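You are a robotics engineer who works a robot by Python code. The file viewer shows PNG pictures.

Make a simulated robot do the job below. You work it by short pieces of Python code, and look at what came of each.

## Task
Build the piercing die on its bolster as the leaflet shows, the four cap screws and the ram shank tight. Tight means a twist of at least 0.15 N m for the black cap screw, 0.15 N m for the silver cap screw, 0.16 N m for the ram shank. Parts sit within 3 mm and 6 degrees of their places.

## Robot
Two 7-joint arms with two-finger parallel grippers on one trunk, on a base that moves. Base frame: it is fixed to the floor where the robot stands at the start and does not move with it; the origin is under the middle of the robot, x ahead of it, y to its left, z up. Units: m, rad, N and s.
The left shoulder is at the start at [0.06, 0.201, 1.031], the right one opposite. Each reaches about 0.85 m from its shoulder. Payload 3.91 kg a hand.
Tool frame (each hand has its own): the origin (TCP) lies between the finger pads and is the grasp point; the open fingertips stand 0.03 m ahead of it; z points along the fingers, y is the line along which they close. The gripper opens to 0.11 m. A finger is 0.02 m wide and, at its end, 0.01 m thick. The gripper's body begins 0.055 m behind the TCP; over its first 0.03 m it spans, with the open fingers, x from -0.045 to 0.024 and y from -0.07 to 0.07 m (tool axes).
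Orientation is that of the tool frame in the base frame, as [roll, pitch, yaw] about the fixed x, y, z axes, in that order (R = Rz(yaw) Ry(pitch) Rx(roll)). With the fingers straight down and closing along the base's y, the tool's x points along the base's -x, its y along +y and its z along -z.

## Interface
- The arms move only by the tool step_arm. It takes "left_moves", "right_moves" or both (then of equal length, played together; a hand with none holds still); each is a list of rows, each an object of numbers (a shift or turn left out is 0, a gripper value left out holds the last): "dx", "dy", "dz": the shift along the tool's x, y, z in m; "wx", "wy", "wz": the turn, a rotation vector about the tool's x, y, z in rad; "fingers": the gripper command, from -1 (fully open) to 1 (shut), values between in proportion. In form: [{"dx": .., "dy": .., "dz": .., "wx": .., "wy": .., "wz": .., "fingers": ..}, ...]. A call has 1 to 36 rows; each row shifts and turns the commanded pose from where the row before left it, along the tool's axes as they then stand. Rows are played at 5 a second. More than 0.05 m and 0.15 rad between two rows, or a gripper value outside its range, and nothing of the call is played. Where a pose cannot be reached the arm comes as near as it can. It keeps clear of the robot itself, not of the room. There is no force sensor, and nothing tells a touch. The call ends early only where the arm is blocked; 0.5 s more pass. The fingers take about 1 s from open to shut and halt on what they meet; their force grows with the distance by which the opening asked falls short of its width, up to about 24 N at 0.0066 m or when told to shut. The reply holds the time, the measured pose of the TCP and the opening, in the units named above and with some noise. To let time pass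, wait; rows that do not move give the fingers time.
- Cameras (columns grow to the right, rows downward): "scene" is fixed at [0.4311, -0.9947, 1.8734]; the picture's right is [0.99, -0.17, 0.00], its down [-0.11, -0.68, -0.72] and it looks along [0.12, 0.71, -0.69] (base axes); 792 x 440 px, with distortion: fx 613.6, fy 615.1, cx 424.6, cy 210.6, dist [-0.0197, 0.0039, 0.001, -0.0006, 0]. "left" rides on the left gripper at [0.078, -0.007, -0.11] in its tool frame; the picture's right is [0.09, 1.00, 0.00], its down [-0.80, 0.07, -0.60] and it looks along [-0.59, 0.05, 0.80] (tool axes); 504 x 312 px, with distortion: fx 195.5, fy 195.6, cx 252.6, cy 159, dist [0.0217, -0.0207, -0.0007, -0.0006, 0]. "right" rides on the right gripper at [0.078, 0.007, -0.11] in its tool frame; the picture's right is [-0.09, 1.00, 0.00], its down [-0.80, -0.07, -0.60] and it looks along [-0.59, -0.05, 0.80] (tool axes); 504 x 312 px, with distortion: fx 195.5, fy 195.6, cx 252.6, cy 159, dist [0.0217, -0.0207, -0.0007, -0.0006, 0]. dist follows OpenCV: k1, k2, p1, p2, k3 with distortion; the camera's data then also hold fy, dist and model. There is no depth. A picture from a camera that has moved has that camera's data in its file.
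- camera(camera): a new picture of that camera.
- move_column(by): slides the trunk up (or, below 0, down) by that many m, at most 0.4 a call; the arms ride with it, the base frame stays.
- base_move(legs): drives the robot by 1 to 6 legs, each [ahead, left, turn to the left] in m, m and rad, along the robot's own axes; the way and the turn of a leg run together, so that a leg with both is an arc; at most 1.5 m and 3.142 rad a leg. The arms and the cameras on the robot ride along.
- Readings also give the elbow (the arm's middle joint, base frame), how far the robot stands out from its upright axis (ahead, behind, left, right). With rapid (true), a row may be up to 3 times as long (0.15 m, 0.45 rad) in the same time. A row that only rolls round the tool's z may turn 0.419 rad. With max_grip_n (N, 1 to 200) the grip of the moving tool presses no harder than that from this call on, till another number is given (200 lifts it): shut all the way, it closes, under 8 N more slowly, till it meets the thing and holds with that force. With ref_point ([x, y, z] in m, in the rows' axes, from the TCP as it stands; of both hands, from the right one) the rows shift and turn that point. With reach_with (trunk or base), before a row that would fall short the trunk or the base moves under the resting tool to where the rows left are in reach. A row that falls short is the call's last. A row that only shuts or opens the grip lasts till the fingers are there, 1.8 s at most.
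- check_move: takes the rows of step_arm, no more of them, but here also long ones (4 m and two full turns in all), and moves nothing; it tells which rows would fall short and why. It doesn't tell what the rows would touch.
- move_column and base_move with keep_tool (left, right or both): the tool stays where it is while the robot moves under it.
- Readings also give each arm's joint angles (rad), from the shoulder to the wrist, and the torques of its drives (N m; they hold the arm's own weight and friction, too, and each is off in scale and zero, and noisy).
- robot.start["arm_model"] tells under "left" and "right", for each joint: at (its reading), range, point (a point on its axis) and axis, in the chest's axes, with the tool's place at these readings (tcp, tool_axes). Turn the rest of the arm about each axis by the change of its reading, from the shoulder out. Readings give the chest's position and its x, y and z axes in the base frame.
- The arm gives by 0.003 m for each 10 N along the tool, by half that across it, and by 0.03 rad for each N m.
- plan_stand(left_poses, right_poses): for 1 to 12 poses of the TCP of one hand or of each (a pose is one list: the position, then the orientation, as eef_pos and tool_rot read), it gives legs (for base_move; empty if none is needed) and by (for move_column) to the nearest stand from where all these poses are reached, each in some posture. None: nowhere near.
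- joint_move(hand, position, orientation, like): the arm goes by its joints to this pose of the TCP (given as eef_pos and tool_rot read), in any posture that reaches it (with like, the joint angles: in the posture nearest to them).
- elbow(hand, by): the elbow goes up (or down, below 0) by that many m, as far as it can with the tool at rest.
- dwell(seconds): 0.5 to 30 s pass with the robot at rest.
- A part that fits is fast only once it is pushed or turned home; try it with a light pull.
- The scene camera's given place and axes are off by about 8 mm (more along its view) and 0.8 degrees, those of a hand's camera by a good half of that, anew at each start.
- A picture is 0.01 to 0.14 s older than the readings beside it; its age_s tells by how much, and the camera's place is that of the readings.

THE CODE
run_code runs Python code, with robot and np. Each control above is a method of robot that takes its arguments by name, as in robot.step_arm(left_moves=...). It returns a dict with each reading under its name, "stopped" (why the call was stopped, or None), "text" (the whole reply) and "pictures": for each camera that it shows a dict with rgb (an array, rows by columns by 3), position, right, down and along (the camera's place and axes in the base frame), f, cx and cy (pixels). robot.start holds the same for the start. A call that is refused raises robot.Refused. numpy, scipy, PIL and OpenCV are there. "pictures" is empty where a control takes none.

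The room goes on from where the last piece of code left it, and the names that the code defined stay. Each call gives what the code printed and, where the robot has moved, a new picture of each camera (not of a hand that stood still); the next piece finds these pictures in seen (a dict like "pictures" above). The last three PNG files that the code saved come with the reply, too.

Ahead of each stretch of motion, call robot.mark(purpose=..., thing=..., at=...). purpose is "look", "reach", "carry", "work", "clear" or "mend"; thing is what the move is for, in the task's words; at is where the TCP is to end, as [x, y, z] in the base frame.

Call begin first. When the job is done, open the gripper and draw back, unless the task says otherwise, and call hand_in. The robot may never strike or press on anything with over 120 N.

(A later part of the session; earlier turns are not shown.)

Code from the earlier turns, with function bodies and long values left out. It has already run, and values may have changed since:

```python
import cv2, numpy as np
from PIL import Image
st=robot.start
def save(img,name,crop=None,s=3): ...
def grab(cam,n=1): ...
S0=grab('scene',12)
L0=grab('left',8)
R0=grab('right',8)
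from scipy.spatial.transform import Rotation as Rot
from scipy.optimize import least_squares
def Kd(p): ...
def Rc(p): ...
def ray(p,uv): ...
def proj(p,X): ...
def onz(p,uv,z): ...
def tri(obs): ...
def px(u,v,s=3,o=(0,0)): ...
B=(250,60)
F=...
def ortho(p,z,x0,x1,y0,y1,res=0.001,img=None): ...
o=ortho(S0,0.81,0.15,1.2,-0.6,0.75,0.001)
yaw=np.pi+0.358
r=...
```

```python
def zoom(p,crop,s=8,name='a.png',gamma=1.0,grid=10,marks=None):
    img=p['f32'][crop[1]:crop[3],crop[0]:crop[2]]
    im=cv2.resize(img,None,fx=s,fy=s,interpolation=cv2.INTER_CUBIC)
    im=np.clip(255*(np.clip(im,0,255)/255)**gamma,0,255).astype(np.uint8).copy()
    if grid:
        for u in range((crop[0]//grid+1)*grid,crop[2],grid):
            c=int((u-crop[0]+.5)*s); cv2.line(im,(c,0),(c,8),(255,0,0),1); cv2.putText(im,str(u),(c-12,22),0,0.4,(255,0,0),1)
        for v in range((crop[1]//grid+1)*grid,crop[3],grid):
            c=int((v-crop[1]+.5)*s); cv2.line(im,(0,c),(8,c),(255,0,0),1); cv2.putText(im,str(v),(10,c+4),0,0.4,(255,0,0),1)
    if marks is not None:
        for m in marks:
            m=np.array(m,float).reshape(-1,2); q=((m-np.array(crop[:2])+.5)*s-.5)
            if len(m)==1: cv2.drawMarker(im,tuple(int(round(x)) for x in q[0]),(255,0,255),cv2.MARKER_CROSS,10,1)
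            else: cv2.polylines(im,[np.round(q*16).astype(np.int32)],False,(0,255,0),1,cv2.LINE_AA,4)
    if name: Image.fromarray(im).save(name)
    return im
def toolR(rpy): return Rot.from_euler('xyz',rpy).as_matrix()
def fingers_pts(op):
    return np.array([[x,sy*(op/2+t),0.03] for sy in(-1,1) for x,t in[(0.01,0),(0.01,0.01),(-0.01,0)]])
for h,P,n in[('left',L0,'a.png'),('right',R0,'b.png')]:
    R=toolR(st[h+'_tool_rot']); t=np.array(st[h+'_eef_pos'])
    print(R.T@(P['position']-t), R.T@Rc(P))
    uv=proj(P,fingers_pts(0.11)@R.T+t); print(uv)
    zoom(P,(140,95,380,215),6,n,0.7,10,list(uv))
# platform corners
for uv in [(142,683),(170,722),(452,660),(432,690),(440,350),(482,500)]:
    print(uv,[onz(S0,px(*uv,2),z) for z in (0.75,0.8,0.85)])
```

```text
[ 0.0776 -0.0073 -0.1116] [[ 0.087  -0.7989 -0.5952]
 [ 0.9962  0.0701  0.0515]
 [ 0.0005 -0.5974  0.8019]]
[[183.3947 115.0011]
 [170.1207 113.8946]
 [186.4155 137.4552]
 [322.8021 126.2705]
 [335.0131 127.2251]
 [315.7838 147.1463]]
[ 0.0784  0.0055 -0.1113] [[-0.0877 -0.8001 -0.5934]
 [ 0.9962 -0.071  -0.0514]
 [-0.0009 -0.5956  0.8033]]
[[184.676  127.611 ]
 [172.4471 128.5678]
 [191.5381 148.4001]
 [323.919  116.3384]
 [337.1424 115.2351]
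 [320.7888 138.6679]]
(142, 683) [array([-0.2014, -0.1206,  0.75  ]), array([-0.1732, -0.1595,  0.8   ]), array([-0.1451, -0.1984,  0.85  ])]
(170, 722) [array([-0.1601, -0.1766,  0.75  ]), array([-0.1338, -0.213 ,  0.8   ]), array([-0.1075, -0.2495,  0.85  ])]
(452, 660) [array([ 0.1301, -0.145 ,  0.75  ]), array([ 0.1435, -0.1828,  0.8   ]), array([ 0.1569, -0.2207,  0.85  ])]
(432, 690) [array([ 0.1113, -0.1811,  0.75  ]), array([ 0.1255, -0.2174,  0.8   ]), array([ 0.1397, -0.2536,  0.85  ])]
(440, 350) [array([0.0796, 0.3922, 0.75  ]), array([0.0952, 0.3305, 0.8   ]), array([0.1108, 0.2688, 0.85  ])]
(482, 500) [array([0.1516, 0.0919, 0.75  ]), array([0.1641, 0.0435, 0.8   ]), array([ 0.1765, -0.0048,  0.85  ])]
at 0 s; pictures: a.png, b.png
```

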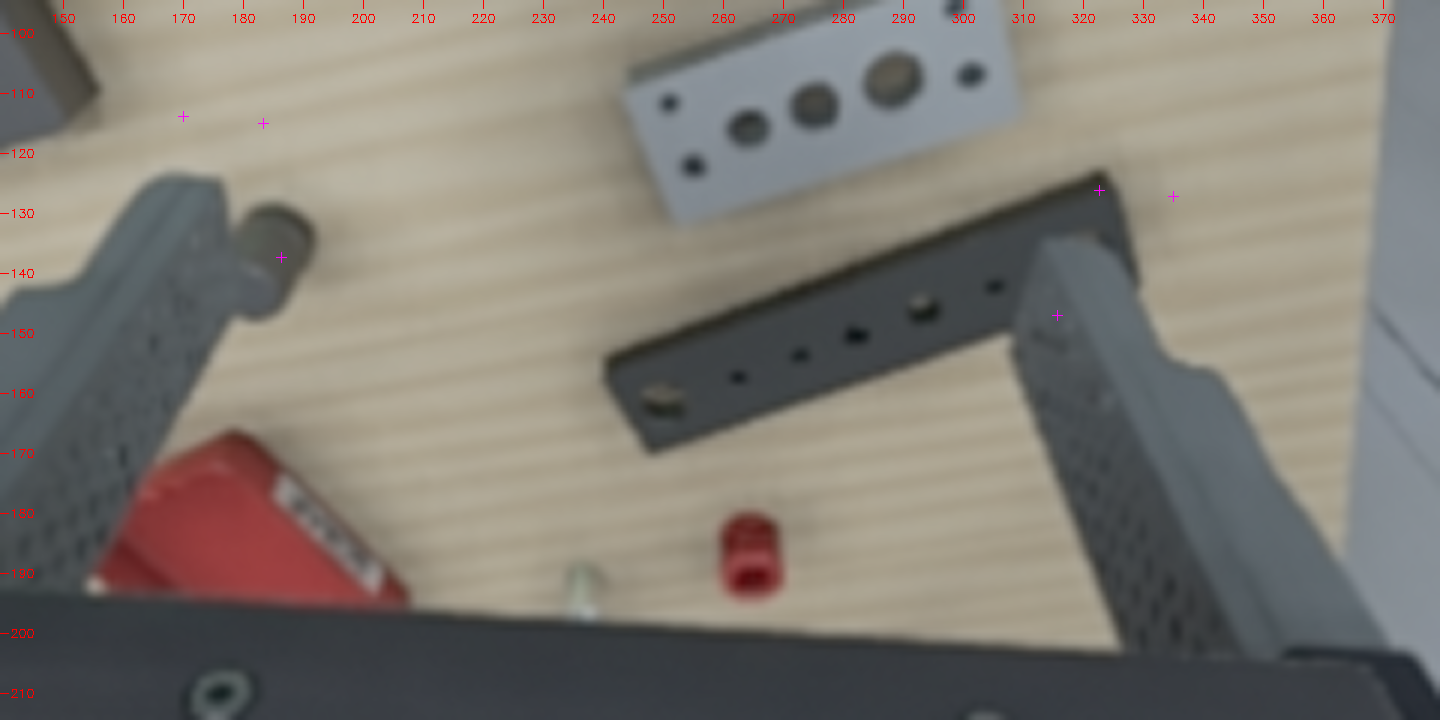

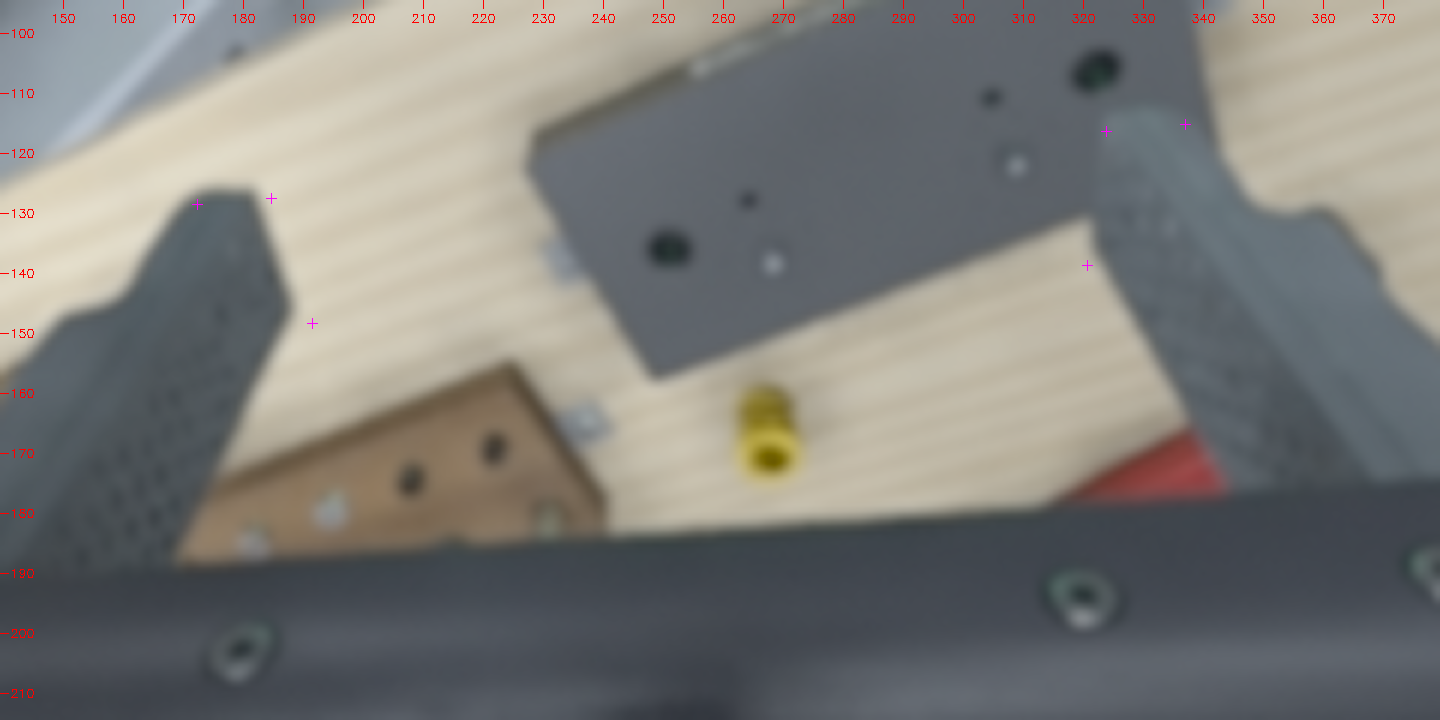

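```python
import pickle,time
def nomcam(h):
    s=1 if h=='left' else -1
    t=np.arccos(0.8026); 
    R0_=np.array([[0,-np.cos(t),-np.sin(t)],[1,0,0],[0,-np.sin(t),np.cos(t)]])
    return np.array([0.078,-0.007*s,-0.11]), Rot.from_euler('z',-s*np.radians(5)).as_matrix()@R0_
print(nomcam('left'))
def blob(p,uv,r,dark=True,ch=None):
    # sub-pixel centroid of a small dark (or bright) spot
    g=p['f32'].mean(2) if ch is None else p['f32']@np.array(ch,np.float32)
    uv=np.array(uv,float)
    for it in range(6):
        s=8; n=int(r*1.5*s); xs=np.arange(-n,n+1)/s
        X,Y=np.meshgrid(xs,xs); a=cv2.remap(g,(X+uv[0]).astype(np.float32),(Y+uv[1]).astype(np.float32),cv2.INTER_CUBIC)
        rr=np.hypot(X,Y); ring=(rr>r)&(rr<1.4*r)
        bg=np.median(a[ring]); d=(bg-a) if dark else (a-bg); d[rr>r]=0
        w=np.clip(d-0.3*d.max(),0,0.35*d.max())
        uv=uv+np.array([(w*X).sum(),(w*Y).sum()])/w.sum()
    return uv
VIEWS={'S0':('scene',S0),'L0':('left',L0),'R0':('right',R0)}
OBS=[]  # (view, point name, uv, sigma)
rad={'holeL':(5,8,6),'holeR':(5,8,6),'scrL':(3,4,4),'scrR':(3,4,4),'dieBig':(4,6.5,6),'dieMid':(3.5,5.5,5),'dieSm':(3,5,4.5)}
for k,uvs in F.items():
    for v,uv,i in zip(['S0','L0','R0'],uvs,range(3)):
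        if k in rad: u2=blob(VIEWS[v][1],uv,rad[k][i]); sg=0.25
        else: u2=uv; sg=0.7
        print(k,v,uv,u2-uv); OBS.append((v,k,u2,sg))
OBS+= [('L0','ysp1',px(872,54),0.5),('R0','ysp1',px(1497,66),0.7)]
TOBS=[]
for h,P,pts in[('left',L0,[(364,624),(530,633),(916,654),(1068,662)]),('right',R0,[(373,622),(540,610),(961,583),(1144,572)])]:
    for nm,q in zip(['so-','si-','si+','so+'],pts):
        u=blob(P,px(*q),3.2); print(h,nm,u,u-px(*q)); TOBS.append((h,nm,u,0.5))
TOBS+=[('left','tf-',np.array([176.3,124.2]),.6),('left','tf+',np.array([313.3,134.0]),.6),('left','tb+',np.array([308,151.]),1),
('right','tf-',np.array([181.8,126.]),.6),('right','tf+',np.array([323.5,114.]),.8),('right','tb-',np.array([188,146.]),1),('right','tb+',np.array([321.3,132.]),1)]
zoom(L0,(60,170,400,260),4,'a.png',0.6,20,[o[2] for o in TOBS if o[0]=='left'])
zoom(R0,(70,160,440,250),4,'b.png',0.6,20,[o[2] for o in TOBS if o[0]=='right'])
```

```text
(array([ 0.078, -0.007, -0.11 ]), array([[ 0.0872, -0.7995, -0.5942],
       [ 0.9962,  0.07  ,  0.052 ],
       [ 0.    , -0.5965,  0.8026]]))
holeL S0 [363.  191.8] [-0.132   0.0978]
holeL L0 [117.      92.6667] [-0.1687 -0.2383]
holeL R0 [322.3333 106.3333] [-0.0376  0.0172]
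holeR S0 [395.8 236. ] [-0.0179  0.0573]
holeR L0 [ 45.3333 115.6667] [ 0.2027 -0.1534]
holeR R0 [251.3333 136.    ] [-0.2058  0.0865]
scrL S0 [367.2 201.6] [-0.0609  0.0479]
scrL L0 [97.6667 94.6667] [-0.2298 -0.2043]
scrL R0 [304.6667 110.6667] [0.1326 0.2   ]
scrR S0 [385.8 226.8] [-0.1247  0.2002]
scrR L0 [ 57. 108.] [-0.3197 -0.0662]
scrR R0 [264.6667 128.    ] [-0.3485 -0.0895]
dieBig S0 [353.4 117.6] [0.1093 0.2605]
dieBig L0 [288.3333 108.    ] [0.1426 0.104 ]
dieBig R0 [470.6667  94.6667] [-0.1211 -0.0278]
dieMid S0 [358.4 122.6] [0.1594 0.0131]
dieMid L0 [275.3333 112.3333] [-0.0272  0.0402]
dieMid R0 [457.6667 100.    ] [-0.4223  0.3506]
dieSm S0 [362.8 126.4] [-0.0482  0.2205]
dieSm L0 [264.3333 116.    ] [-0.0585 -0.0373]
dieSm R0 [445.6667 105.    ] [-0.0958  0.4111]
ysp S0 [438.2 216.6] [0. 0.]
ysp L0 [ 82.     160.6667] [0. 0.]
ysp R0 [268.3333 170.6667] [0. 0.]
rsp S0 [434.2 111.8] [0. 0.]
rsp L0 [265. 191.] [0. 0.]
rsp R0 [422.3333 175.6667] [0. 0.]
left so- [120.7425 207.2711] [-0.2575 -0.3956]
left si- [176.1442 210.1518] [-0.1891 -0.5149]
left si+ [304.9377 217.1101] [-0.0623 -0.5566]
left so+ [355.8918 220.0823] [ 0.2251 -0.251 ]
right so- [124.3795 206.1858] [ 0.3795 -0.8142]
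right si- [179.7303 202.6437] [ 0.0636 -0.3563]
right si+ [320.1389 193.567 ] [ 0.1389 -0.433 ]
right so+ [381.3804 189.2807] [ 0.3804 -1.0527]
at 0 s; pictures: a.png, b.png
```

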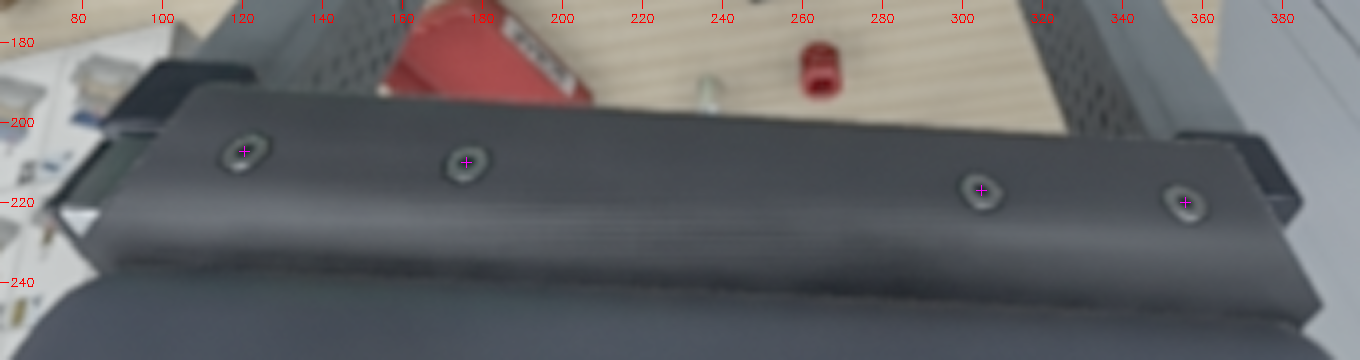

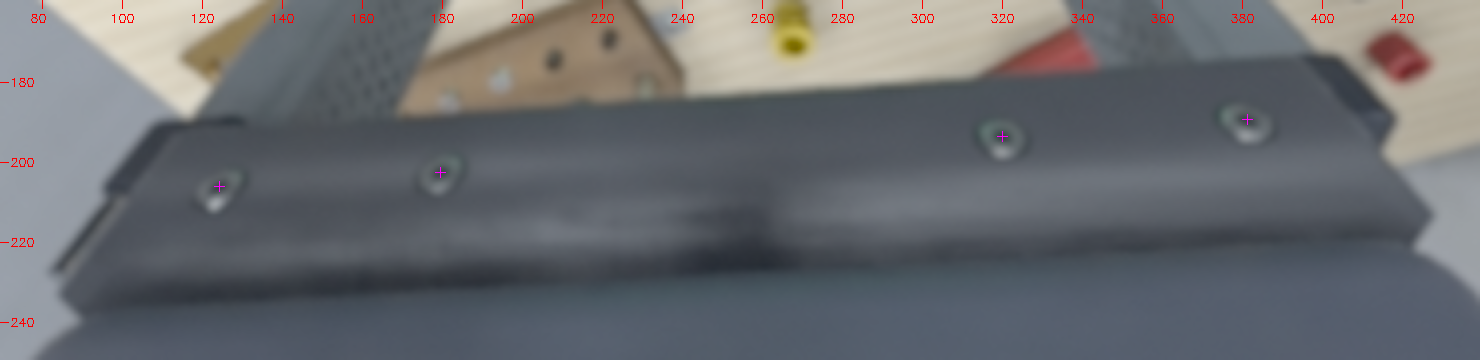

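```python
def rv(v): return Rot.from_rotvec(v).as_matrix()
def toolpose(h,p):
    t0,Rn=nomcam(h); R=Rc(p)@Rn.T; return p['position']-R@t0,R
def mk(p,pos,R):
    q=dict(p); q['position']=pos; q['right'],q['down'],q['along']=R.T; return q
def pj(p,pos,R,X):
    d=p['dist']; Y=(X-pos)@R
    x=Y[:,0]/Y[:,2]; y=Y[:,1]/Y[:,2]; r2=x*x+y*y; k=1+d[0]*r2+d[1]*r2*r2
    return np.c_[p['f']*(x*k+2*d[2]*x*y+d[3]*(r2+2*x*x))+p['cx'],p['fy']*(y*k+d[2]*(r2+2*y*y)+2*d[3]*x*y)+p['cy']]
CAL={'scene':np.zeros(6),'left':np.zeros(6),'right':np.zeros(6)}
TP=np.array([0.024,-0.065,0.027,0.049,0.009,0.03]); PTS={}; VD={}
def handeye(h,c=None):
    c=CAL[h] if c is None else c; t0,Rn=nomcam(h); return t0+c[:3],rv(c[3:])@Rn
def campose(cam,p,c=None,dv=None):
    c=CAL[cam] if c is None else c
    if cam=='scene': return p['position']+c[:3],rv(c[3:])@Rc(p)
    t,R=p['tool'] if 'tool' in p else toolpose(cam,p)
    if dv is not None: t=t+dv[:3]; R=rv(dv[3:])@R
    te,Re=handeye(cam,c); return t+R@te,R@Re
def C(v):
    cam,p=VIEWS[v]; return mk(p,*campose(cam,p,None,VD.get(v)))
def CT(v):
    cam,p=VIEWS[v]; return mk(p,*handeye(cam))
def tpt(nm,T):
    s=1 if nm[-1]=='+' else -1
    return {'so':[T[0],s*T[3],T[1]],'si':[T[0],s*T[2],T[1]],'tf':[T[4],s*0.055,T[5]],'tb':[-T[4],s*0.055,T[5]]}[nm[:2]]
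SAMEZ=[['holeL','holeR','scrL','scrR'],['dieBig','dieMid','dieSm']]
SIGV=np.array([4e-4]*3+[1e-3]*3)
from scipy.sparse import lil_matrix
def BA(verbose=True):
    global TP
    names=sorted({o[1] for o in OBS}); names=[n for n in names if sum(o[1]==n for o in OBS)>1]
    obs=[o for o in OBS if o[1] in names]
    vs=sorted({o[0] for o in obs}); hv=[v for v in vs if VIEWS[v][0]!='scene']
    for v in hv:
        if 'tool' not in VIEWS[v][1]: VIEWS[v][1]['tool']=toolpose(*VIEWS[v])
    for n in names:
        if n not in PTS: PTS[n]=tri([(C(o[0]),o[2]) for o in obs if o[1]==n])[0]
    x0=np.r_[CAL['scene'],CAL['left'],CAL['right'],TP,np.concatenate([VD.get(v,np.zeros(6)) for v in hv]),np.concatenate([PTS[n] for n in names])]
    by={v:([names.index(o[1]) for o in obs if o[0]==v],np.array([o[2] for o in obs if o[0]==v]),np.array([o[3] for o in obs if o[0]==v])) for v in vs}
    def un(x): return {'scene':x[:6],'left':x[6:12],'right':x[12:18]},x[18:24],x[24:24+6*len(hv)].reshape(-1,6),x[24+6*len(hv):].reshape(-1,3)
    def f(x,show=False):
        c,T,dv,P=un(x); r=[]
        for v in vs:
            cam,p=VIEWS[v]; i,uv,sg=by[v]
            e=pj(p,*campose(cam,p,c[cam],dv[hv.index(v)] if v in hv else None),P[i])-uv
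            if show: print(v,'rms %.2f'%np.sqrt((e**2).mean()),[(names[j],np.round(q,1).tolist()) for j,q,s in zip(i,e,sg) if np.abs(q).max()>2.5*s],(dv[hv.index(v)]*1e3).round(2) if v in hv else '')
            r.append((e/sg[:,None]).ravel())
        for h,p in(('left',L0),('right',R0)):
            o=[q for q in TOBS if q[0]==h]
            e=pj(p,*handeye(h,c[h]),np.array([tpt(q[1],T) if isinstance(q[1],str) else q[1](T) for q in o]))-np.array([q[2] for q in o])
            if show: print(h,'tool',e.round(1).tolist())
            r.append((e/np.array([q[3] for q in o])[:,None]).ravel())
        r+=[c['scene']/np.r_[[.008]*3,[.012]*3],c['left']/np.r_[[.004]*3,[.008]*3],c['right']/np.r_[[.004]*3,[.008]*3],(dv/SIGV).ravel()]
        r.append((T-[0.024,-0.065,0.027,0.049,0.009,0.03])/[.003,.01,.01,.01,.001,.0005])
        for g in SAMEZ:
            z=np.array([P[names.index(n),2] for n in g if n in names]); r.append((z-z.mean())/1e-4)
        return np.concatenate(r)
    s=least_squares(f,x0,x_scale=1e-3,loss='soft_l1',f_scale=2)
    c,T,dv,P=un(s.x); CAL.update({k:v.copy() for k,v in c.items()}); TP=T.copy()
    VD.update({v:d.copy() for v,d in zip(hv,dv)}); PTS.update({n:q.copy() for n,q in zip(names,P)})
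    sd=np.sqrt(np.diag(np.linalg.inv(s.jac.T@s.jac))); cs,Ts,_,Ps=un(sd)
    if verbose:
        f(s.x,True)
        for k in c: print(k,(c[k]*1e3).round(1),'+-',(cs[k]*1e3).round(1))
        print('TP',TP)
        for n,q,e in zip(names,P,Ps): print(n,q,(e*1e3).round(1))
BA()
```

```text
L0 rms 0.14 [] [-0.06 -0.03  0.09 -0.41  0.04 -0.08]
R0 rms 0.18 [] [ 0.06  0.06 -0.08 -0.17 -0.11 -0.02]
S0 rms 0.11 [] 
left tool [[-0.2, -0.1], [0.0, -0.0], [-0.0, -0.0], [-0.1, -0.1], [0.6, 0.0], [0.3, 0.4], [0.4, 0.5]]
right tool [[-0.1, 0.2], [-0.0, 0.1], [0.0, -0.2], [-0.2, 0.1], [0.3, -0.3], [0.7, -0.4], [0.3, -1.9], [0.2, 1.3]]
scene [  1.5 -13.1  -5.2  -3.3  -3.9  -8.2] +- [6.  4.6 7.6 3.6 6.1 2.9]
left [ 6.5  6.4 -0.1  3.7 -6.6  6.2] +- [1.  0.3 0.9 2.1 5.9 2.4]
right [-4.1 -1.4  0.4 -5.8  1.8  2.6] +- [0.8 0.4 0.8 2.1 5.  2.2]
TP [ 0.0231 -0.0632  0.0244  0.0444  0.0085  0.03  ]
dieBig [0.4886 0.4734 0.8186] [1.9 1.3 2.7]
dieMid [0.5001 0.4481 0.8186] [1.9 1.2 2.7]
dieSm [0.5101 0.4261 0.8186] [1.9 1.1 2.7]
holeL [0.4819 0.1408 0.8277] [1.7 0.9 2. ]
holeR [ 0.5421 -0.0242  0.8277] [2.  1.1 2. ]
rsp [0.7225 0.4531 0.8265] [3.2 2.4 3.7]
scrL [0.4887 0.1026 0.8277] [1.8 0.9 2. ]
scrR [0.5228 0.0089 0.8277] [1.9 1.1 2. ]
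ysp [0.6493 0.0122 0.8372] [2.5 1.6 2.6]
ysp1 [0.3412 0.4448 0.8392] [1.5 1.3 3.1]
at 0 s; pictures: none, as the robot has not moved
```

```python
S=C('S0')
u=PTS['holeL']-PTS['holeR']; TH=np.arctan2(-u[0],u[1]); print('bench yaw',TH,np.linalg.norm(u))
EA=np.array([np.cos(TH),np.sin(TH),0]); EB=np.array([-np.sin(TH),np.cos(TH),0]); EZ=np.array([0,0,1.])
def ab(P): P=np.array(P); return np.stack([P@EA,P@EB,P[...,2]],-1)
def W(a,b,z): return a*EA+b*EB+z*EZ
Cc=(380,190); A=(460,110)
ZT=0.798
for nm,uv,z in [('tblFL',px(22,298,5,B),ZT),('tblBL',px(915,30,5,B),ZT),('tblBR',px(1391,607,2),ZT),('tblFR',px(913,880,2),ZT),
 ('btnS',px(167,410,5,B),ZT),('btn2',px(1008,370,5,B),ZT),('rsp',px(923,298,5,B),ZT),('shank',px(728,542,5,B),ZT),('ysp',px(943,843,5,B),ZT),
 ('blueL',px(1120,270,5,B),ZT+.016),('blueR',px(1251,444,5,B),ZT+.016),('blkL',px(613,203,5,B),ZT+.016),('blkR',px(792,341,5,B),ZT+.016),
 ('goldL',px(240,648,5,Cc),ZT+.01),('goldR',px(511,951,5,Cc),ZT+.01),('pil1',px(413,315,5,Cc),ZT+.025),('pil2',px(481,395,5,Cc),ZT+.025),
 ('bs1',px(317,350,5,Cc),ZT+.025),('bs2',px(371,417,5,Cc),ZT+.025),('ss1',px(425,487,5,Cc),ZT+.025),('ss2',px(483,557,5,Cc),ZT+.025),
 ('pL',px(549,479,5,Cc),ZT+.025),('pM',px(615,556,5,Cc),ZT+.025),('pS',px(543,640,5,Cc),ZT+.025),('key',px(687,679,5,Cc),ZT+.025),
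 ('leafBL',px(40,565,5,A),ZT),('leafBR',px(598,1206,5,A),ZT),('leafback',px(937,1022,5,A),ZT)]:
    P=onz(S,uv,z); print(nm,P,ab(P))
for n in PTS: print(n,ab(PTS[n]))
def height(p,base,uv):
    v=ray(p,uv); t=((base-p['position'])[:2]@v[:2])/(v[:2]@v[:2]); return p['position']+t*v
print('pillar top',height(S,onz(S,px(413,315,5,Cc),ZT+.025),px(429,124,5,Cc)))
print('key top',height(S,onz(S,px(687,679,5,Cc),ZT+.025),px(708,528,5,Cc)))
print('punch top',height(S,onz(S,px(549,479,5,Cc),ZT+.025),px(557,412,5,Cc)))
print('btn top',height(S,onz(S,px(167,410,5,B),ZT),px(163,370,5,B)))
print('shank top',height(S,onz(S,px(728,542,5,B),ZT),px(726,486,5,B)))
for z in (1.0,1.05,1.1): print(ab(onz(S,px(350,44,5,A),z)),ab(onz(S,px(1042,635,5,A),z)))
AM=st['arm_model']
def fk(h,q):
    m=AM[h]; R=np.eye(3); t=np.zeros(3); pts=[]
    for i in range(7):
        a=np.array(m['axis'][i]); a=a/np.linalg.norm(a); p=np.array(m['point'][i]); pts.append(R@p+t)
        Ri=rv(a*(q[i]-m['at'][i])); t=t+R@(p-Ri@p); R=R@Ri
    return R@np.array(m['tcp'])+t,R@np.array(m['tool_axes']).T,np.array(pts)
print(fk('left',st['left_joint angles'])[:2])
```

```text
bench yaw 0.34968549185318326 0.1756736123530973
tblFL [0.1984 0.5456 0.798 ] [0.3733 0.4446 0.798 ]
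tblBL [0.7745 0.7527 0.798 ] [0.9855 0.4418 0.798 ]
tblBR [ 1.1608 -0.3065  0.798 ] [ 0.9855 -0.6857  0.798 ]
tblFR [ 0.5821 -0.5176  0.798 ] [ 0.3695 -0.6857  0.798 ]
btnS [0.282 0.422 0.798] [0.4095 0.2999 0.798 ]
btn2 [0.7593 0.3783 0.798 ] [0.8429 0.0952 0.798 ]
rsp [0.724  0.4555 0.798 ] [0.8362 0.1799 0.798 ]
shank [0.579  0.2539 0.798 ] [0.631  0.0401 0.798 ]
ysp [0.6506 0.0122 0.798 ] [ 0.6154 -0.2114  0.798 ]
blueL [0.8396 0.4418 0.814 ] [0.9401 0.1274 0.814 ]
blueR [0.873  0.2693 0.814 ] [ 0.9124 -0.0461  0.814 ]
blkL [0.5524 0.5611 0.814 ] [0.7112 0.3378 0.814 ]
blkR [0.6378 0.4051 0.814 ] [0.738  0.1621 0.814 ]
goldL [ 0.5764 -0.2548  0.808 ] [ 0.4542 -0.4368  0.808 ]
goldR [ 0.6546 -0.4128  0.808 ] [ 0.4736 -0.6121  0.808 ]
pil1 [ 0.685  -0.0972  0.823 ] [ 0.6102 -0.326   0.823 ]
pil2 [ 0.7045 -0.149   0.823 ] [ 0.6108 -0.3814  0.823 ]
bs1 [ 0.6375 -0.1105  0.823 ] [ 0.5611 -0.3223  0.823 ]
bs2 [ 0.6535 -0.1532  0.823 ] [ 0.5615 -0.3678  0.823 ]
ss1 [ 0.6684 -0.1957  0.823 ] [ 0.5609 -0.4129  0.823 ]
ss2 [ 0.6845 -0.2369  0.823 ] [ 0.5619 -0.4571  0.823 ]
pL [ 0.7226 -0.2006  0.823 ] [ 0.6102 -0.4361  0.823 ]
pM [ 0.74  -0.246  0.823] [ 0.6109 -0.4846  0.823 ]
pS [ 0.6991 -0.283   0.823 ] [ 0.5598 -0.5054  0.823 ]
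key [ 0.7527 -0.3121  0.823 ] [ 0.6002 -0.5511  0.823 ]
leafBL [0.7255 0.0188 0.798 ] [ 0.688  -0.2309  0.798 ]
leafBR [ 0.8679 -0.3773  0.798 ] [ 0.6861 -0.6518  0.798 ]
leafback [ 1.044  -0.3152  0.798 ] [ 0.8728 -0.6538  0.798 ]
dieBig [0.6212 0.2773 0.8186]
dieMid [0.6234 0.2496 0.8186]
dieSm [0.6252 0.2256 0.8186]
holeL [ 0.501  -0.0328  0.8277]
holeR [ 0.501  -0.2085  0.8277]
rsp [0.834  0.1781 0.8265]
scrL [ 0.4943 -0.071   0.8277]
scrR [ 0.4942 -0.1708  0.8277]
ysp [ 0.6142 -0.211   0.8372]
ysp1 [0.4729 0.301  0.8392]
pillar top [ 0.686  -0.0975  0.9452]
key top [ 0.7502 -0.311   0.9217]
punch top [ 0.7225 -0.2006  0.8678]
btn top [0.284  0.4222 0.8257]
shank top [0.5791 0.2538 0.8367]
[ 0.8917 -0.1716  1.    ] [ 0.89   -0.6215  1.    ]
[ 0.8439 -0.2247  1.05  ] [ 0.8423 -0.6488  1.05  ]
[ 0.7961 -0.2779  1.1   ] [ 0.7946 -0.676   1.1   ]
(array([0.4188, 0.3888, 0.0615]), array([[-1.    , -0.0021,  0.0013],
       [-0.002 ,  1.    ,  0.0008],
       [-0.0014,  0.0008, -1.    ]]))
at 0 s; pictures: none, as the robot has not moved
```

```python
def RD(psi):
    # tool down, camera side (tool +x) at angle psi from bench axis a
    return Rot.from_euler('z',psi+TH).as_matrix()@np.diag([1.,-1,-1])
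def psi_of(R): return (np.arctan2(R[1,0],R[0,0])-TH)%(2*np.pi)
def rows_from(poses,p0,R0,fing=None):
    rows=[]
    for i,(p,R) in enumerate(poses):
        d=R0.T@(p-p0); w=Rot.from_matrix(R0.T@R).as_rotvec()
        r=dict(zip(['dx','dy','dz','wx','wy','wz'],map(float,np.r_[d,w])))
        if fing is not None and fing[i] is not None: r['fingers']=float(np.clip(fing[i],-1,1))
        rows.append(r); p0,R0=p,R
    return rows
PI=np.pi
D=np.array([0.2,-0.055,0.08])
def test(h,lst):
    p0=np.array(st[h+'_eef_pos']);R0=toolR(st[h+'_tool_rot'])
    poses=[(W(a,b,z)-D,RD(ps)) for a,b,z,ps in lst]
    print(h,robot.check_move(**{h+'_moves':rows_from(poses,p0,R0)})['text'])
test('left',[(0.62,0.25,0.9,1.5*PI),(0.62,0.25,0.83,1.5*PI),(0.55,0.1,0.92,PI),(0.5,-0.12,0.92,.5*PI),(0.5,-0.12,0.86,.5*PI),(0.5,-0.12,1.03,.5*PI),(0.926,0.04,0.95,.55*PI),(0.926,0.04,0.83,.55*PI)])
test('left',[(0.41,0.3,0.95,PI),(0.41,0.3,0.84,PI),(0.5,-0.1,0.95,PI),(0.5,-0.1,0.87,PI),(0.5,-0.033,1.0,PI),(0.5,-0.033,0.86,PI),(0.5,-0.21,1.0,PI),(0.5,-0.21,0.86,PI),(0.85,-0.1,0.95,PI),(0.85,-0.1,0.84,PI)])
test('left',[(0.41,0.3,0.95,.6*PI),(0.41,0.3,0.84,.6*PI),(0.41,0.3,0.84,1.4*PI),(0.5,-0.1,0.95,PI),(0.5,-0.12,0.97,1.6*PI),(0.5,-0.12,0.97,PI),(0.5,-0.12,0.97,0.2*PI)])
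test('right',[(0.56,-0.32,0.86,PI),(0.5,-0.07,0.9,PI),(0.61,-0.33,1.07,PI),(0.5,-0.033,1.05,PI),(0.6,-0.55,0.95,1.5*PI),(0.46,-0.52,0.83,1.5*PI),(0.5,-0.12,1.03,1.5*PI),(0.5,-0.12,0.9,1.5*PI),(0.5,-0.07,1.08,1.9*PI),(0.5,-0.07,1.08,1.2*PI),(0.5,-0.07,1.08,0.5*PI)])
```

```text
left every row is in reach
left left hand would fall short: row 7, 8 (row 7: the arm would meet the other arm; short by 0.049 m and 0.0 rad; another posture of the arm reaches the last pose; with reach_with the robot looks for a place from which the rows are in reach)
left every row is in reach
right every row is in reach
at 0 s; pictures: scene
```

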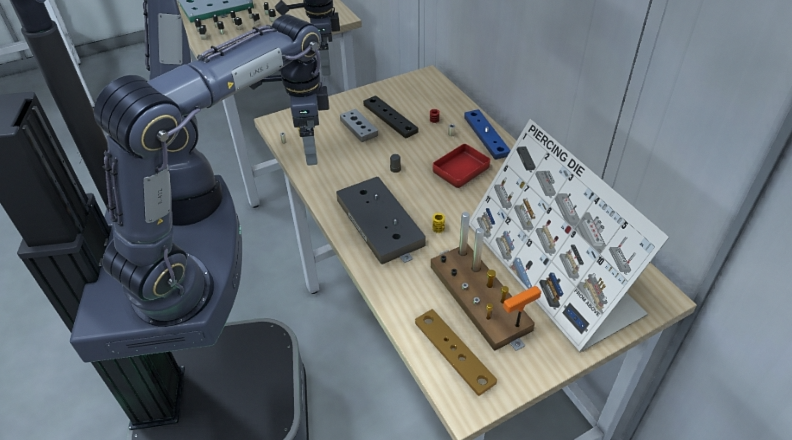

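```python
robot.mark(purpose='reach',thing='die block',at=[0.62,0.335,1.17])
r=robot.move_column(by=0.08); print(r['text'])
r=robot.base_move(legs=[[0.2,-0.055,0.0]]); print(r['text'])
LAST=r
def snap(name,cam,n=6):
    p=grab(cam,n); del p['r']; VIEWS[name]=(cam,p)
    if cam!='scene': p['tool']=toolpose(cam,p)
    return p
L1=snap('L1','left'); R1=snap('R1','right'); S1=snap('S1','scene')
for h,p in(('left',L1),('right',R1)): print(p['tool'][0],Rot.from_matrix(p['tool'][1]).as_euler('xyz'))
save(L1['rgb'],'a.png'); save(R1['rgb'],'b.png'); save(S1['rgb'],'c.png',None,2)
```

```text
time_s: 1.5
left_eef_pos: [0.4227, 0.3907, 1.1698]
left_tool_rot: [-3.14, -0.005, 3.141]
left_opening: 0.1098
left_joint angles: [0.194, 0.178, -0.047, 1.456, -0.333, 1.431, -0.206]
left_joint torques: [-4.05, -12.29, 2.58, -9.49, 0.05, 0.15, -0.06]
left_elbow: [0.1199, 0.3259, 1.4206]
right_eef_pos: [0.3773, -0.0076, 1.2188]
right_tool_rot: [-3.14, -0.001, 3.139]
right_opening: 0.1099
right_joint angles: [-0.798, 0.389, -0.075, 1.461, -0.232, 1.531, 0.763]
right_joint torques: [-2.57, -12.86, 0.6, -5.85, -0.07, 0.03, 0.07]
right_elbow: [0.1476, -0.2268, 1.4349]
trunk travel left (down, up): [-0.555, 0.035]
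robot x, y, heading: [0.0022, -0.0015, -0.003]
stands out: [0.468, 0.287, 0.46, 0.298]
chest position: [0.0021, 0.0005, 1.1107]
chest axes: [[1.0, 0.0, -0.0016], [0.0, 1.0, -0.0009], [0.0016, 0.0009, 1.0]]
time_s: 3.5
left_eef_pos: [0.6305, 0.3331, 1.1708]
left_tool_rot: [-3.14, -0.005, 3.141]
left_opening: 0.1098
left_joint angles: [0.194, 0.178, -0.047, 1.454, -0.333, 1.433, -0.206]
left_joint torques: [-3.62, -12.4, 2.4, -9.19, -0.02, 0.08, -0.04]
left_elbow: [0.326, 0.2651, 1.4208]
right_eef_pos: [0.5844, -0.0624, 1.2195]
right_tool_rot: [-3.14, -0.001, 3.139]
right_opening: 0.1099
right_joint angles: [-0.798, 0.391, -0.075, 1.457, -0.232, 1.532, 0.763]
right_joint torques: [-2.35, -12.19, 0.59, -5.57, -0.06, -0.01, 0.07]
right_elbow: [0.3571, -0.2782, 1.4358]
trunk travel left (down, up): [-0.555, 0.035]
robot x, y, heading: [0.2081, -0.0575, -0.004]
stands out: [0.469, 0.287, 0.46, 0.298]
chest position: [0.2087, -0.0569, 1.1106]
chest axes: [[1.0, 0.0, -0.0019], [0.0, 1.0, -0.0007], [0.0019, 0.0007, 1.0]]
[0.6304 0.3317 1.1705] [ 3.1412 -0.0062 -3.1411]
[ 0.5848 -0.0648  1.2195] [-3.1392 -0.004   3.1387]
at 4 s; pictures: scene, right, left, a.png, b.png, c.png
```

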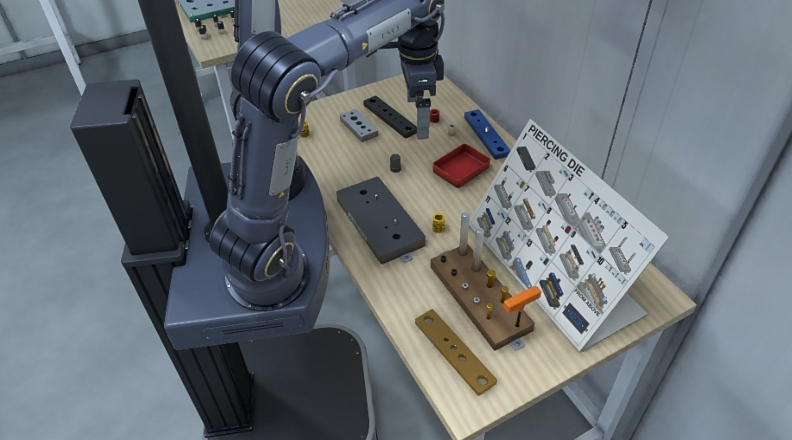

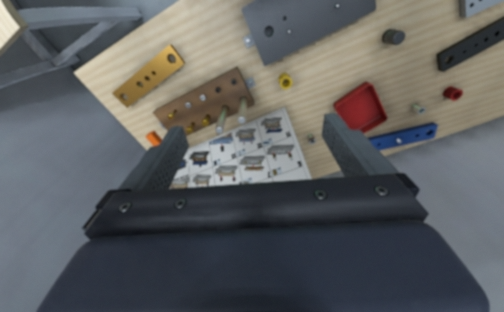

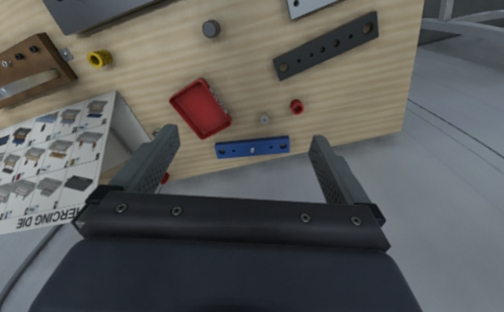

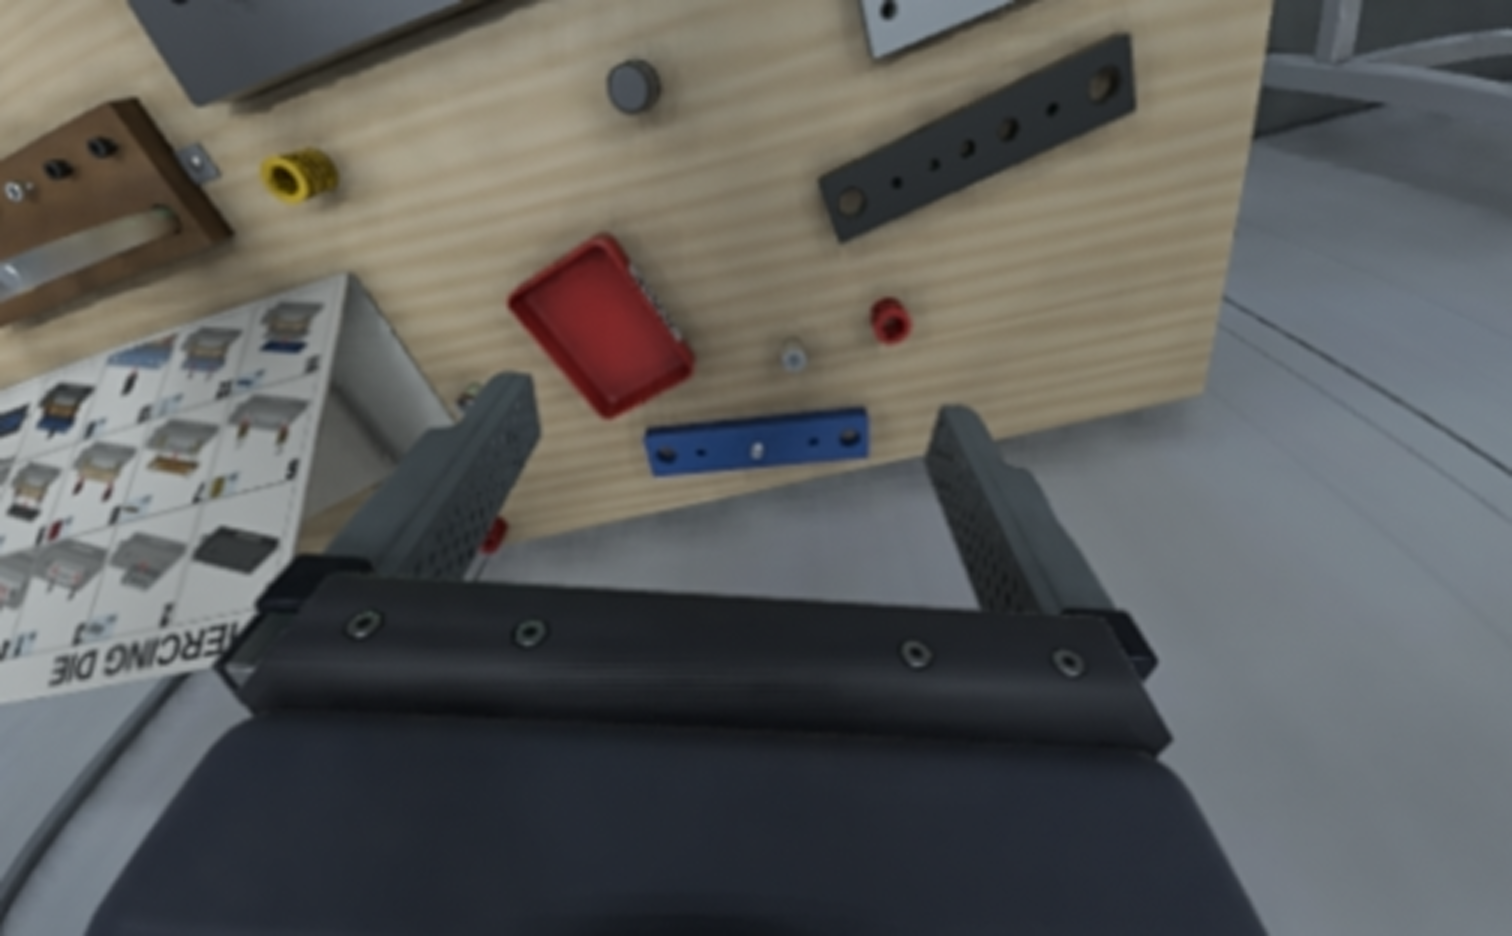

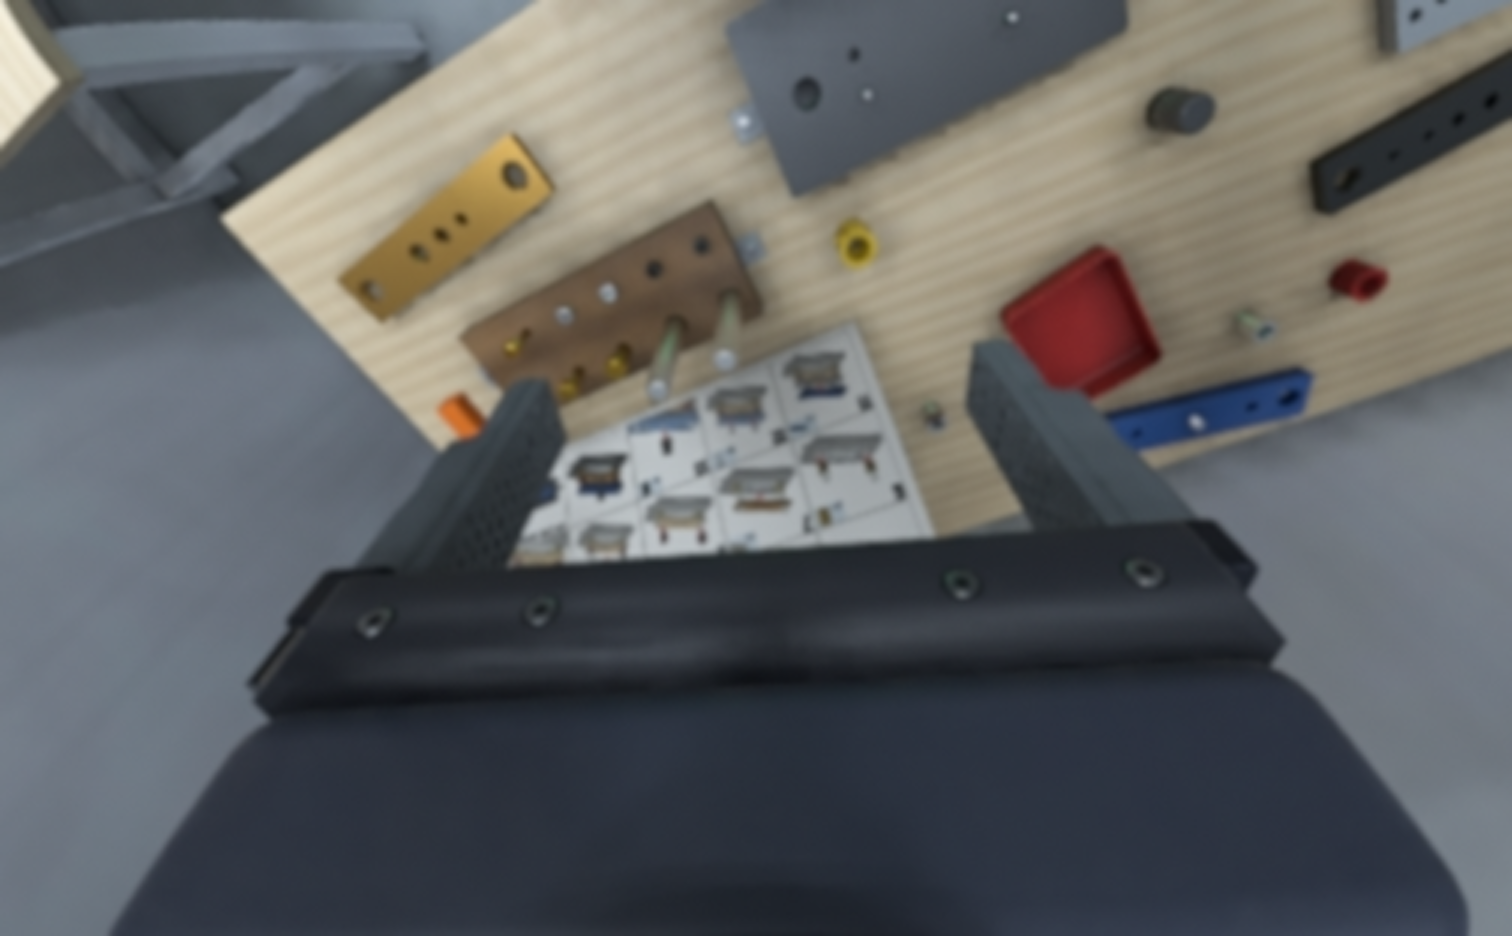

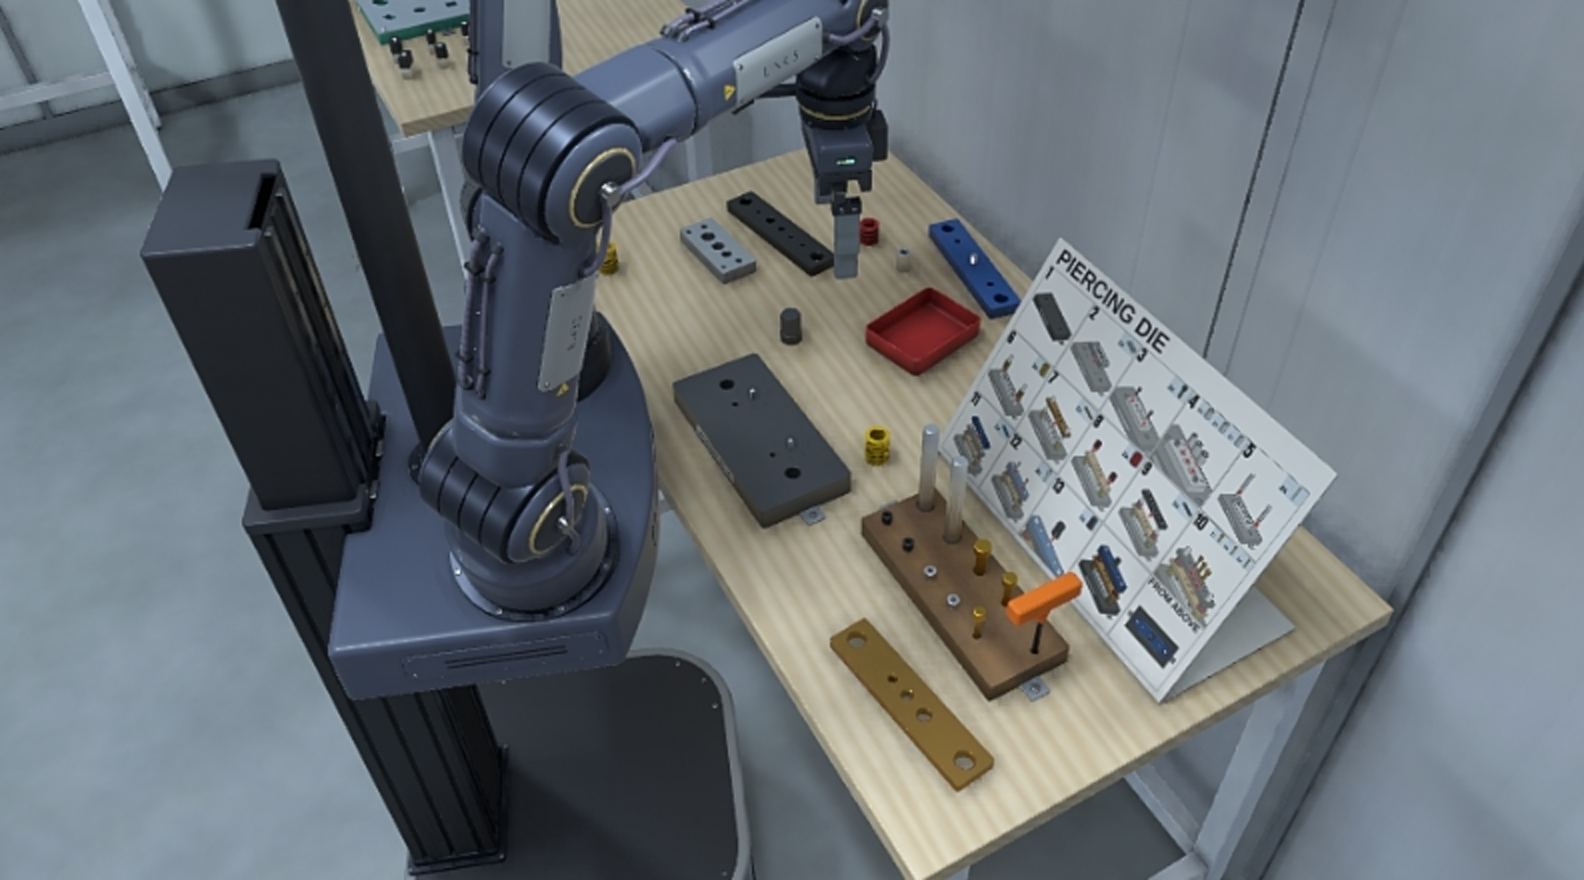

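```python
def add(v,n,uv,r=None,sg=0.3,dark=True):
    global OBS
    uv=np.array(uv,float)
    if r: uv=blob(VIEWS[v][1],uv,r,dark)
    OBS=[o for o in OBS if not(o[0]==v and o[1]==n)]+[(v,n,uv,sg)]
    return uv
# black plate
for n,s0,l0,r0,l1,r1,rr in [('blkR',(792,341),(751,485),(1243,453),(851,201),(1348,178),6),('blkL',(613,203),None,(1470,352),(1103,85),None,6),
  ('blkBig',(675,250),(881,439),(1388,390),(1007,128),(1491,101),4.5),('blkMid',(703,271),(848,452),(1350,407),(968,148),(1459,118),4),('blkSm',(726,291),(820,462),None,(934,164),(1429,135),3),
  ('blkTR',(756,312),(789,473),None,(896,182),(1393,155),3),('blkTL',(646,230),(917,428),None,(1052,108),None,3)]:
    small=rr<=4
    add('S0',n,px(*s0,5,B),rr*0.75 if rr>3 else 2.3,0.4)
    for v,q in(('L0',l0),('R0',r0),('L1',l1),('R1',r1)):
        if q: add(v,n,px(*q),rr if small else None,0.3 if small else 0.6)
add('R1','holeR',px(807,93),7); add('R1','scrR',px(854,54),4)
for n,s0,l0,r0,r1 in[('dowL',(631,678),(312,327),(928,367),(1012,17)),('dowR',(726,801),(190,365),(806,416),(867,95))]:
    add('S0',n,px(*s0,5,B),None,.6);add('L0',n,px(*l0),None,.6);add('R0',n,px(*r0),3.5,.4,False);add('R1',n,px(*r1),3.5,.4,False)
add('L1','ysp',px(284,181),None,.6);add('R1','ysp',px(858,249),5,.5)
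add('L1','rsp',px(892,327),None,.6);add('R1','rsp',px(1370,283),None,.7)
add('S0','shank',px(726,486,5,B),None,.6);add('L1','shank',px(630,87),None,.6);add('R1','shank',px(1196,111),None,.7)
add('S0','btn2',px(1010,329,5,B),None,.6);add('L1','btn2',px(794,360),None,.6);add('R1','btn2',px(1265,329),None,.7)
for n,s0,l1,r1,rr in[('bluL',(1120,270),(849,437),(1289,397),5),('bluR',(1251,444),(666,454),None,5),('bluSL',(1143,302),(813,441),(1252,406),3),('bluSR',(1225,410),(701,452),(1137,433),3)]:
    add('S0',n,px(*s0,5,B),rr*.85,.3);add('L1',n,px(*l1),rr,.4)
    if r1: add('R1',n,px(*r1),rr,.4)
for n,s0,r1 in[('gL',(240,648),(515,175)),('gR',(511,951),(370,291)),('gSm',(331,746),(461,218)),('gMid',(367,787),(441,235)),('gBig',(410,837),(419,251))]:
    add('S0',n,px(*s0,5,Cc),None,.5);add('R1',n,px(*r1),None,.6)
for n,s0,l0,l1,r0,r1 in[('bs1',(317,337),(84,456),(96,147),(667,509),(702,245)),('bs2',(371,403),(42,468),(54,169),(625,525),(654,269)),('ss1',(425,477),None,(13,191),(585,540),(608,293)),('ss2',(483,548),None,None,(546,556),(564,315))]:
    add('S0',n,px(*s0,5,Cc),None,.6)
    for v,q in(('L0',l0),('R0',r0),('L1',l1),('R1',r1)):
        if q: add(v,n,px(*q),None,0.8)
add('S0','pil1',px(429,124,5,Cc),None,.6);add('R1','pil1',px(725,358),None,.6)
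add('S0','pil2',px(497,204,5,Cc),None,.6);add('R1','pil2',px(657,388),None,.6)
SAMEZ+=[['blkR','blkL','blkBig','blkMid','blkSm','blkTR','blkTL'],['bluL','bluR','bluSL','bluSR'],['gL','gR','gSm','gMid','gBig'],['dowL','dowR'],['bs1','bs2'],['ss1','ss2'],['pil1','pil2']]
SIGV=np.array([7e-4]*3+[1.5e-3]*3)
t=time.time();BA();print(time.time()-t)
print(ab(tri([(C('L1'),px(466,404)),(C('R1'),px(935,423))])[0]), ab(onz(C('R1'),px(932,409),ZT)))
print(ab(onz(C('L1'),px(490,541),0.826)))
zoom(L1,(110,100,200,200),10,'a.png',0.7); zoom(R1,(270,100,350,190),10,'b.png',0.7)
```

```text
L0 rms 0.21 [] [-0.24 -0.03  0.32 -0.87 -0.06  0.12]
L1 rms 0.23 [] [ 0.07 -0.06 -0.09  0.    0.05 -0.45]
R0 rms 0.27 [] [ 0.14 -0.16 -0.12 -0.8  -0.53 -0.17]
R1 rms 0.18 [] [ 0.03  0.34 -0.07  0.47  0.29  0.14]
S0 rms 0.16 [] 
left tool [[-0.2, -0.0], [0.0, 0.0], [-0.1, -0.0], [-0.1, -0.2], [0.6, 0.0], [0.4, 0.4], [0.4, 0.4]]
right tool [[-0.1, 0.2], [-0.0, 0.1], [0.0, -0.2], [-0.2, 0.1], [0.3, -0.2], [0.6, -0.4], [0.3, -1.9], [0.1, 1.4]]
scene [ -1.7 -14.4  -5.5  -3.   -6.8  -8.6] +- [3.8 3.5 5.  2.6 3.7 2. ]
left [ 6.7  6.5  0.   3.8 -8.3  6.9] +- [0.7 0.2 0.8 1.8 4.  2. ]
right [-3.9 -1.4  0.4 -5.9  1.   2.5] +- [0.7 0.3 0.8 1.6 3.5 1.9]
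TP [ 0.0231 -0.0631  0.0244  0.0446  0.0085  0.03  ]
blkBig [0.5828 0.5036 0.8145] [1.6 1.4 1.8]
blkL [0.5528 0.5584 0.8145] [1.6 1.6 1.8]
blkMid [0.5968 0.4797 0.8145] [1.5 1.1 1.8]
blkR [0.6369 0.4045 0.8145] [1.6 1.2 1.8]
blkSm [0.6082 0.4587 0.8145] [1.5 1.1 1.8]
blkTL [0.5692 0.529  0.8145] [1.5 1.3 1.8]
blkTR [0.6216 0.4349 0.8145] [1.5 1.1 1.8]
bluL [0.839  0.4391 0.8165] [2.  1.6 2.1]
bluR [0.8731 0.2658 0.8165] [2.1 1.4 2.1]
bluSL [0.8451 0.4049 0.8165] [2.  1.5 2.1]
bluSR [0.8664 0.2994 0.8165] [2.  1.4 2.1]
bs1 [ 0.6366 -0.1138  0.8343] [1.7 1.3 1.9]
bs2 [ 0.652  -0.156   0.8343] [1.8 1.4 1.9]
btn2 [0.7583 0.3762 0.8282] [2.1 1.9 2.9]
dieBig [0.4891 0.4732 0.8184] [1.3 1.1 1.8]
dieMid [0.5006 0.4479 0.8184] [1.3 1.  1.8]
dieSm [0.5106 0.426  0.8184] [1.3 1.  1.8]
dowL [0.5124 0.1111 0.8385] [1.3 0.9 1.6]
dowR [0.5467 0.0167 0.8385] [1.4 0.9 1.6]
gBig [ 0.6267 -0.3579  0.8099] [2.  1.7 1.9]
gL [ 0.5766 -0.2566  0.8099] [1.8 1.5 1.9]
gMid [ 0.6149 -0.3327  0.8099] [2.  1.7 1.9]
gR [ 0.6546 -0.4146  0.8099] [2.1 1.9 1.9]
gSm [ 0.6041 -0.3111  0.8099] [1.9 1.6 1.9]
holeL [0.4822 0.1403 0.8279] [1.2 0.7 1.5]
holeR [ 0.5424 -0.0248  0.8279] [1.4 0.8 1.5]
pil1 [ 0.6859 -0.0973  0.9451] [1.7 1.4 2.1]
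pil2 [ 0.704  -0.1492  0.9451] [1.8 1.4 2.1]
rsp [0.7227 0.4521 0.8276] [2.  1.8 2.6]
scrL [0.489  0.1021 0.8279] [1.3 0.8 1.5]
scrR [0.5232 0.0083 0.8279] [1.3 0.8 1.5]
shank [0.5782 0.251  0.8382] [1.5 1.2 2.2]
ss1 [ 0.6674 -0.1992  0.8338] [1.9 1.5 2. ]
ss2 [ 0.683  -0.2414  0.8338] [2.  1.7 2. ]
ysp [0.6504 0.0114 0.837 ] [1.6 1.1 1.9]
ysp1 [0.3415 0.4448 0.8386] [1.3 1.3 2.6]
4.246284008026123
[ 0.8097 -0.1986  0.8231] [ 0.811  -0.1957  0.798 ]
[ 0.9588 -0.2621  0.826 ]
at 4 s; pictures: a.png, b.png
```

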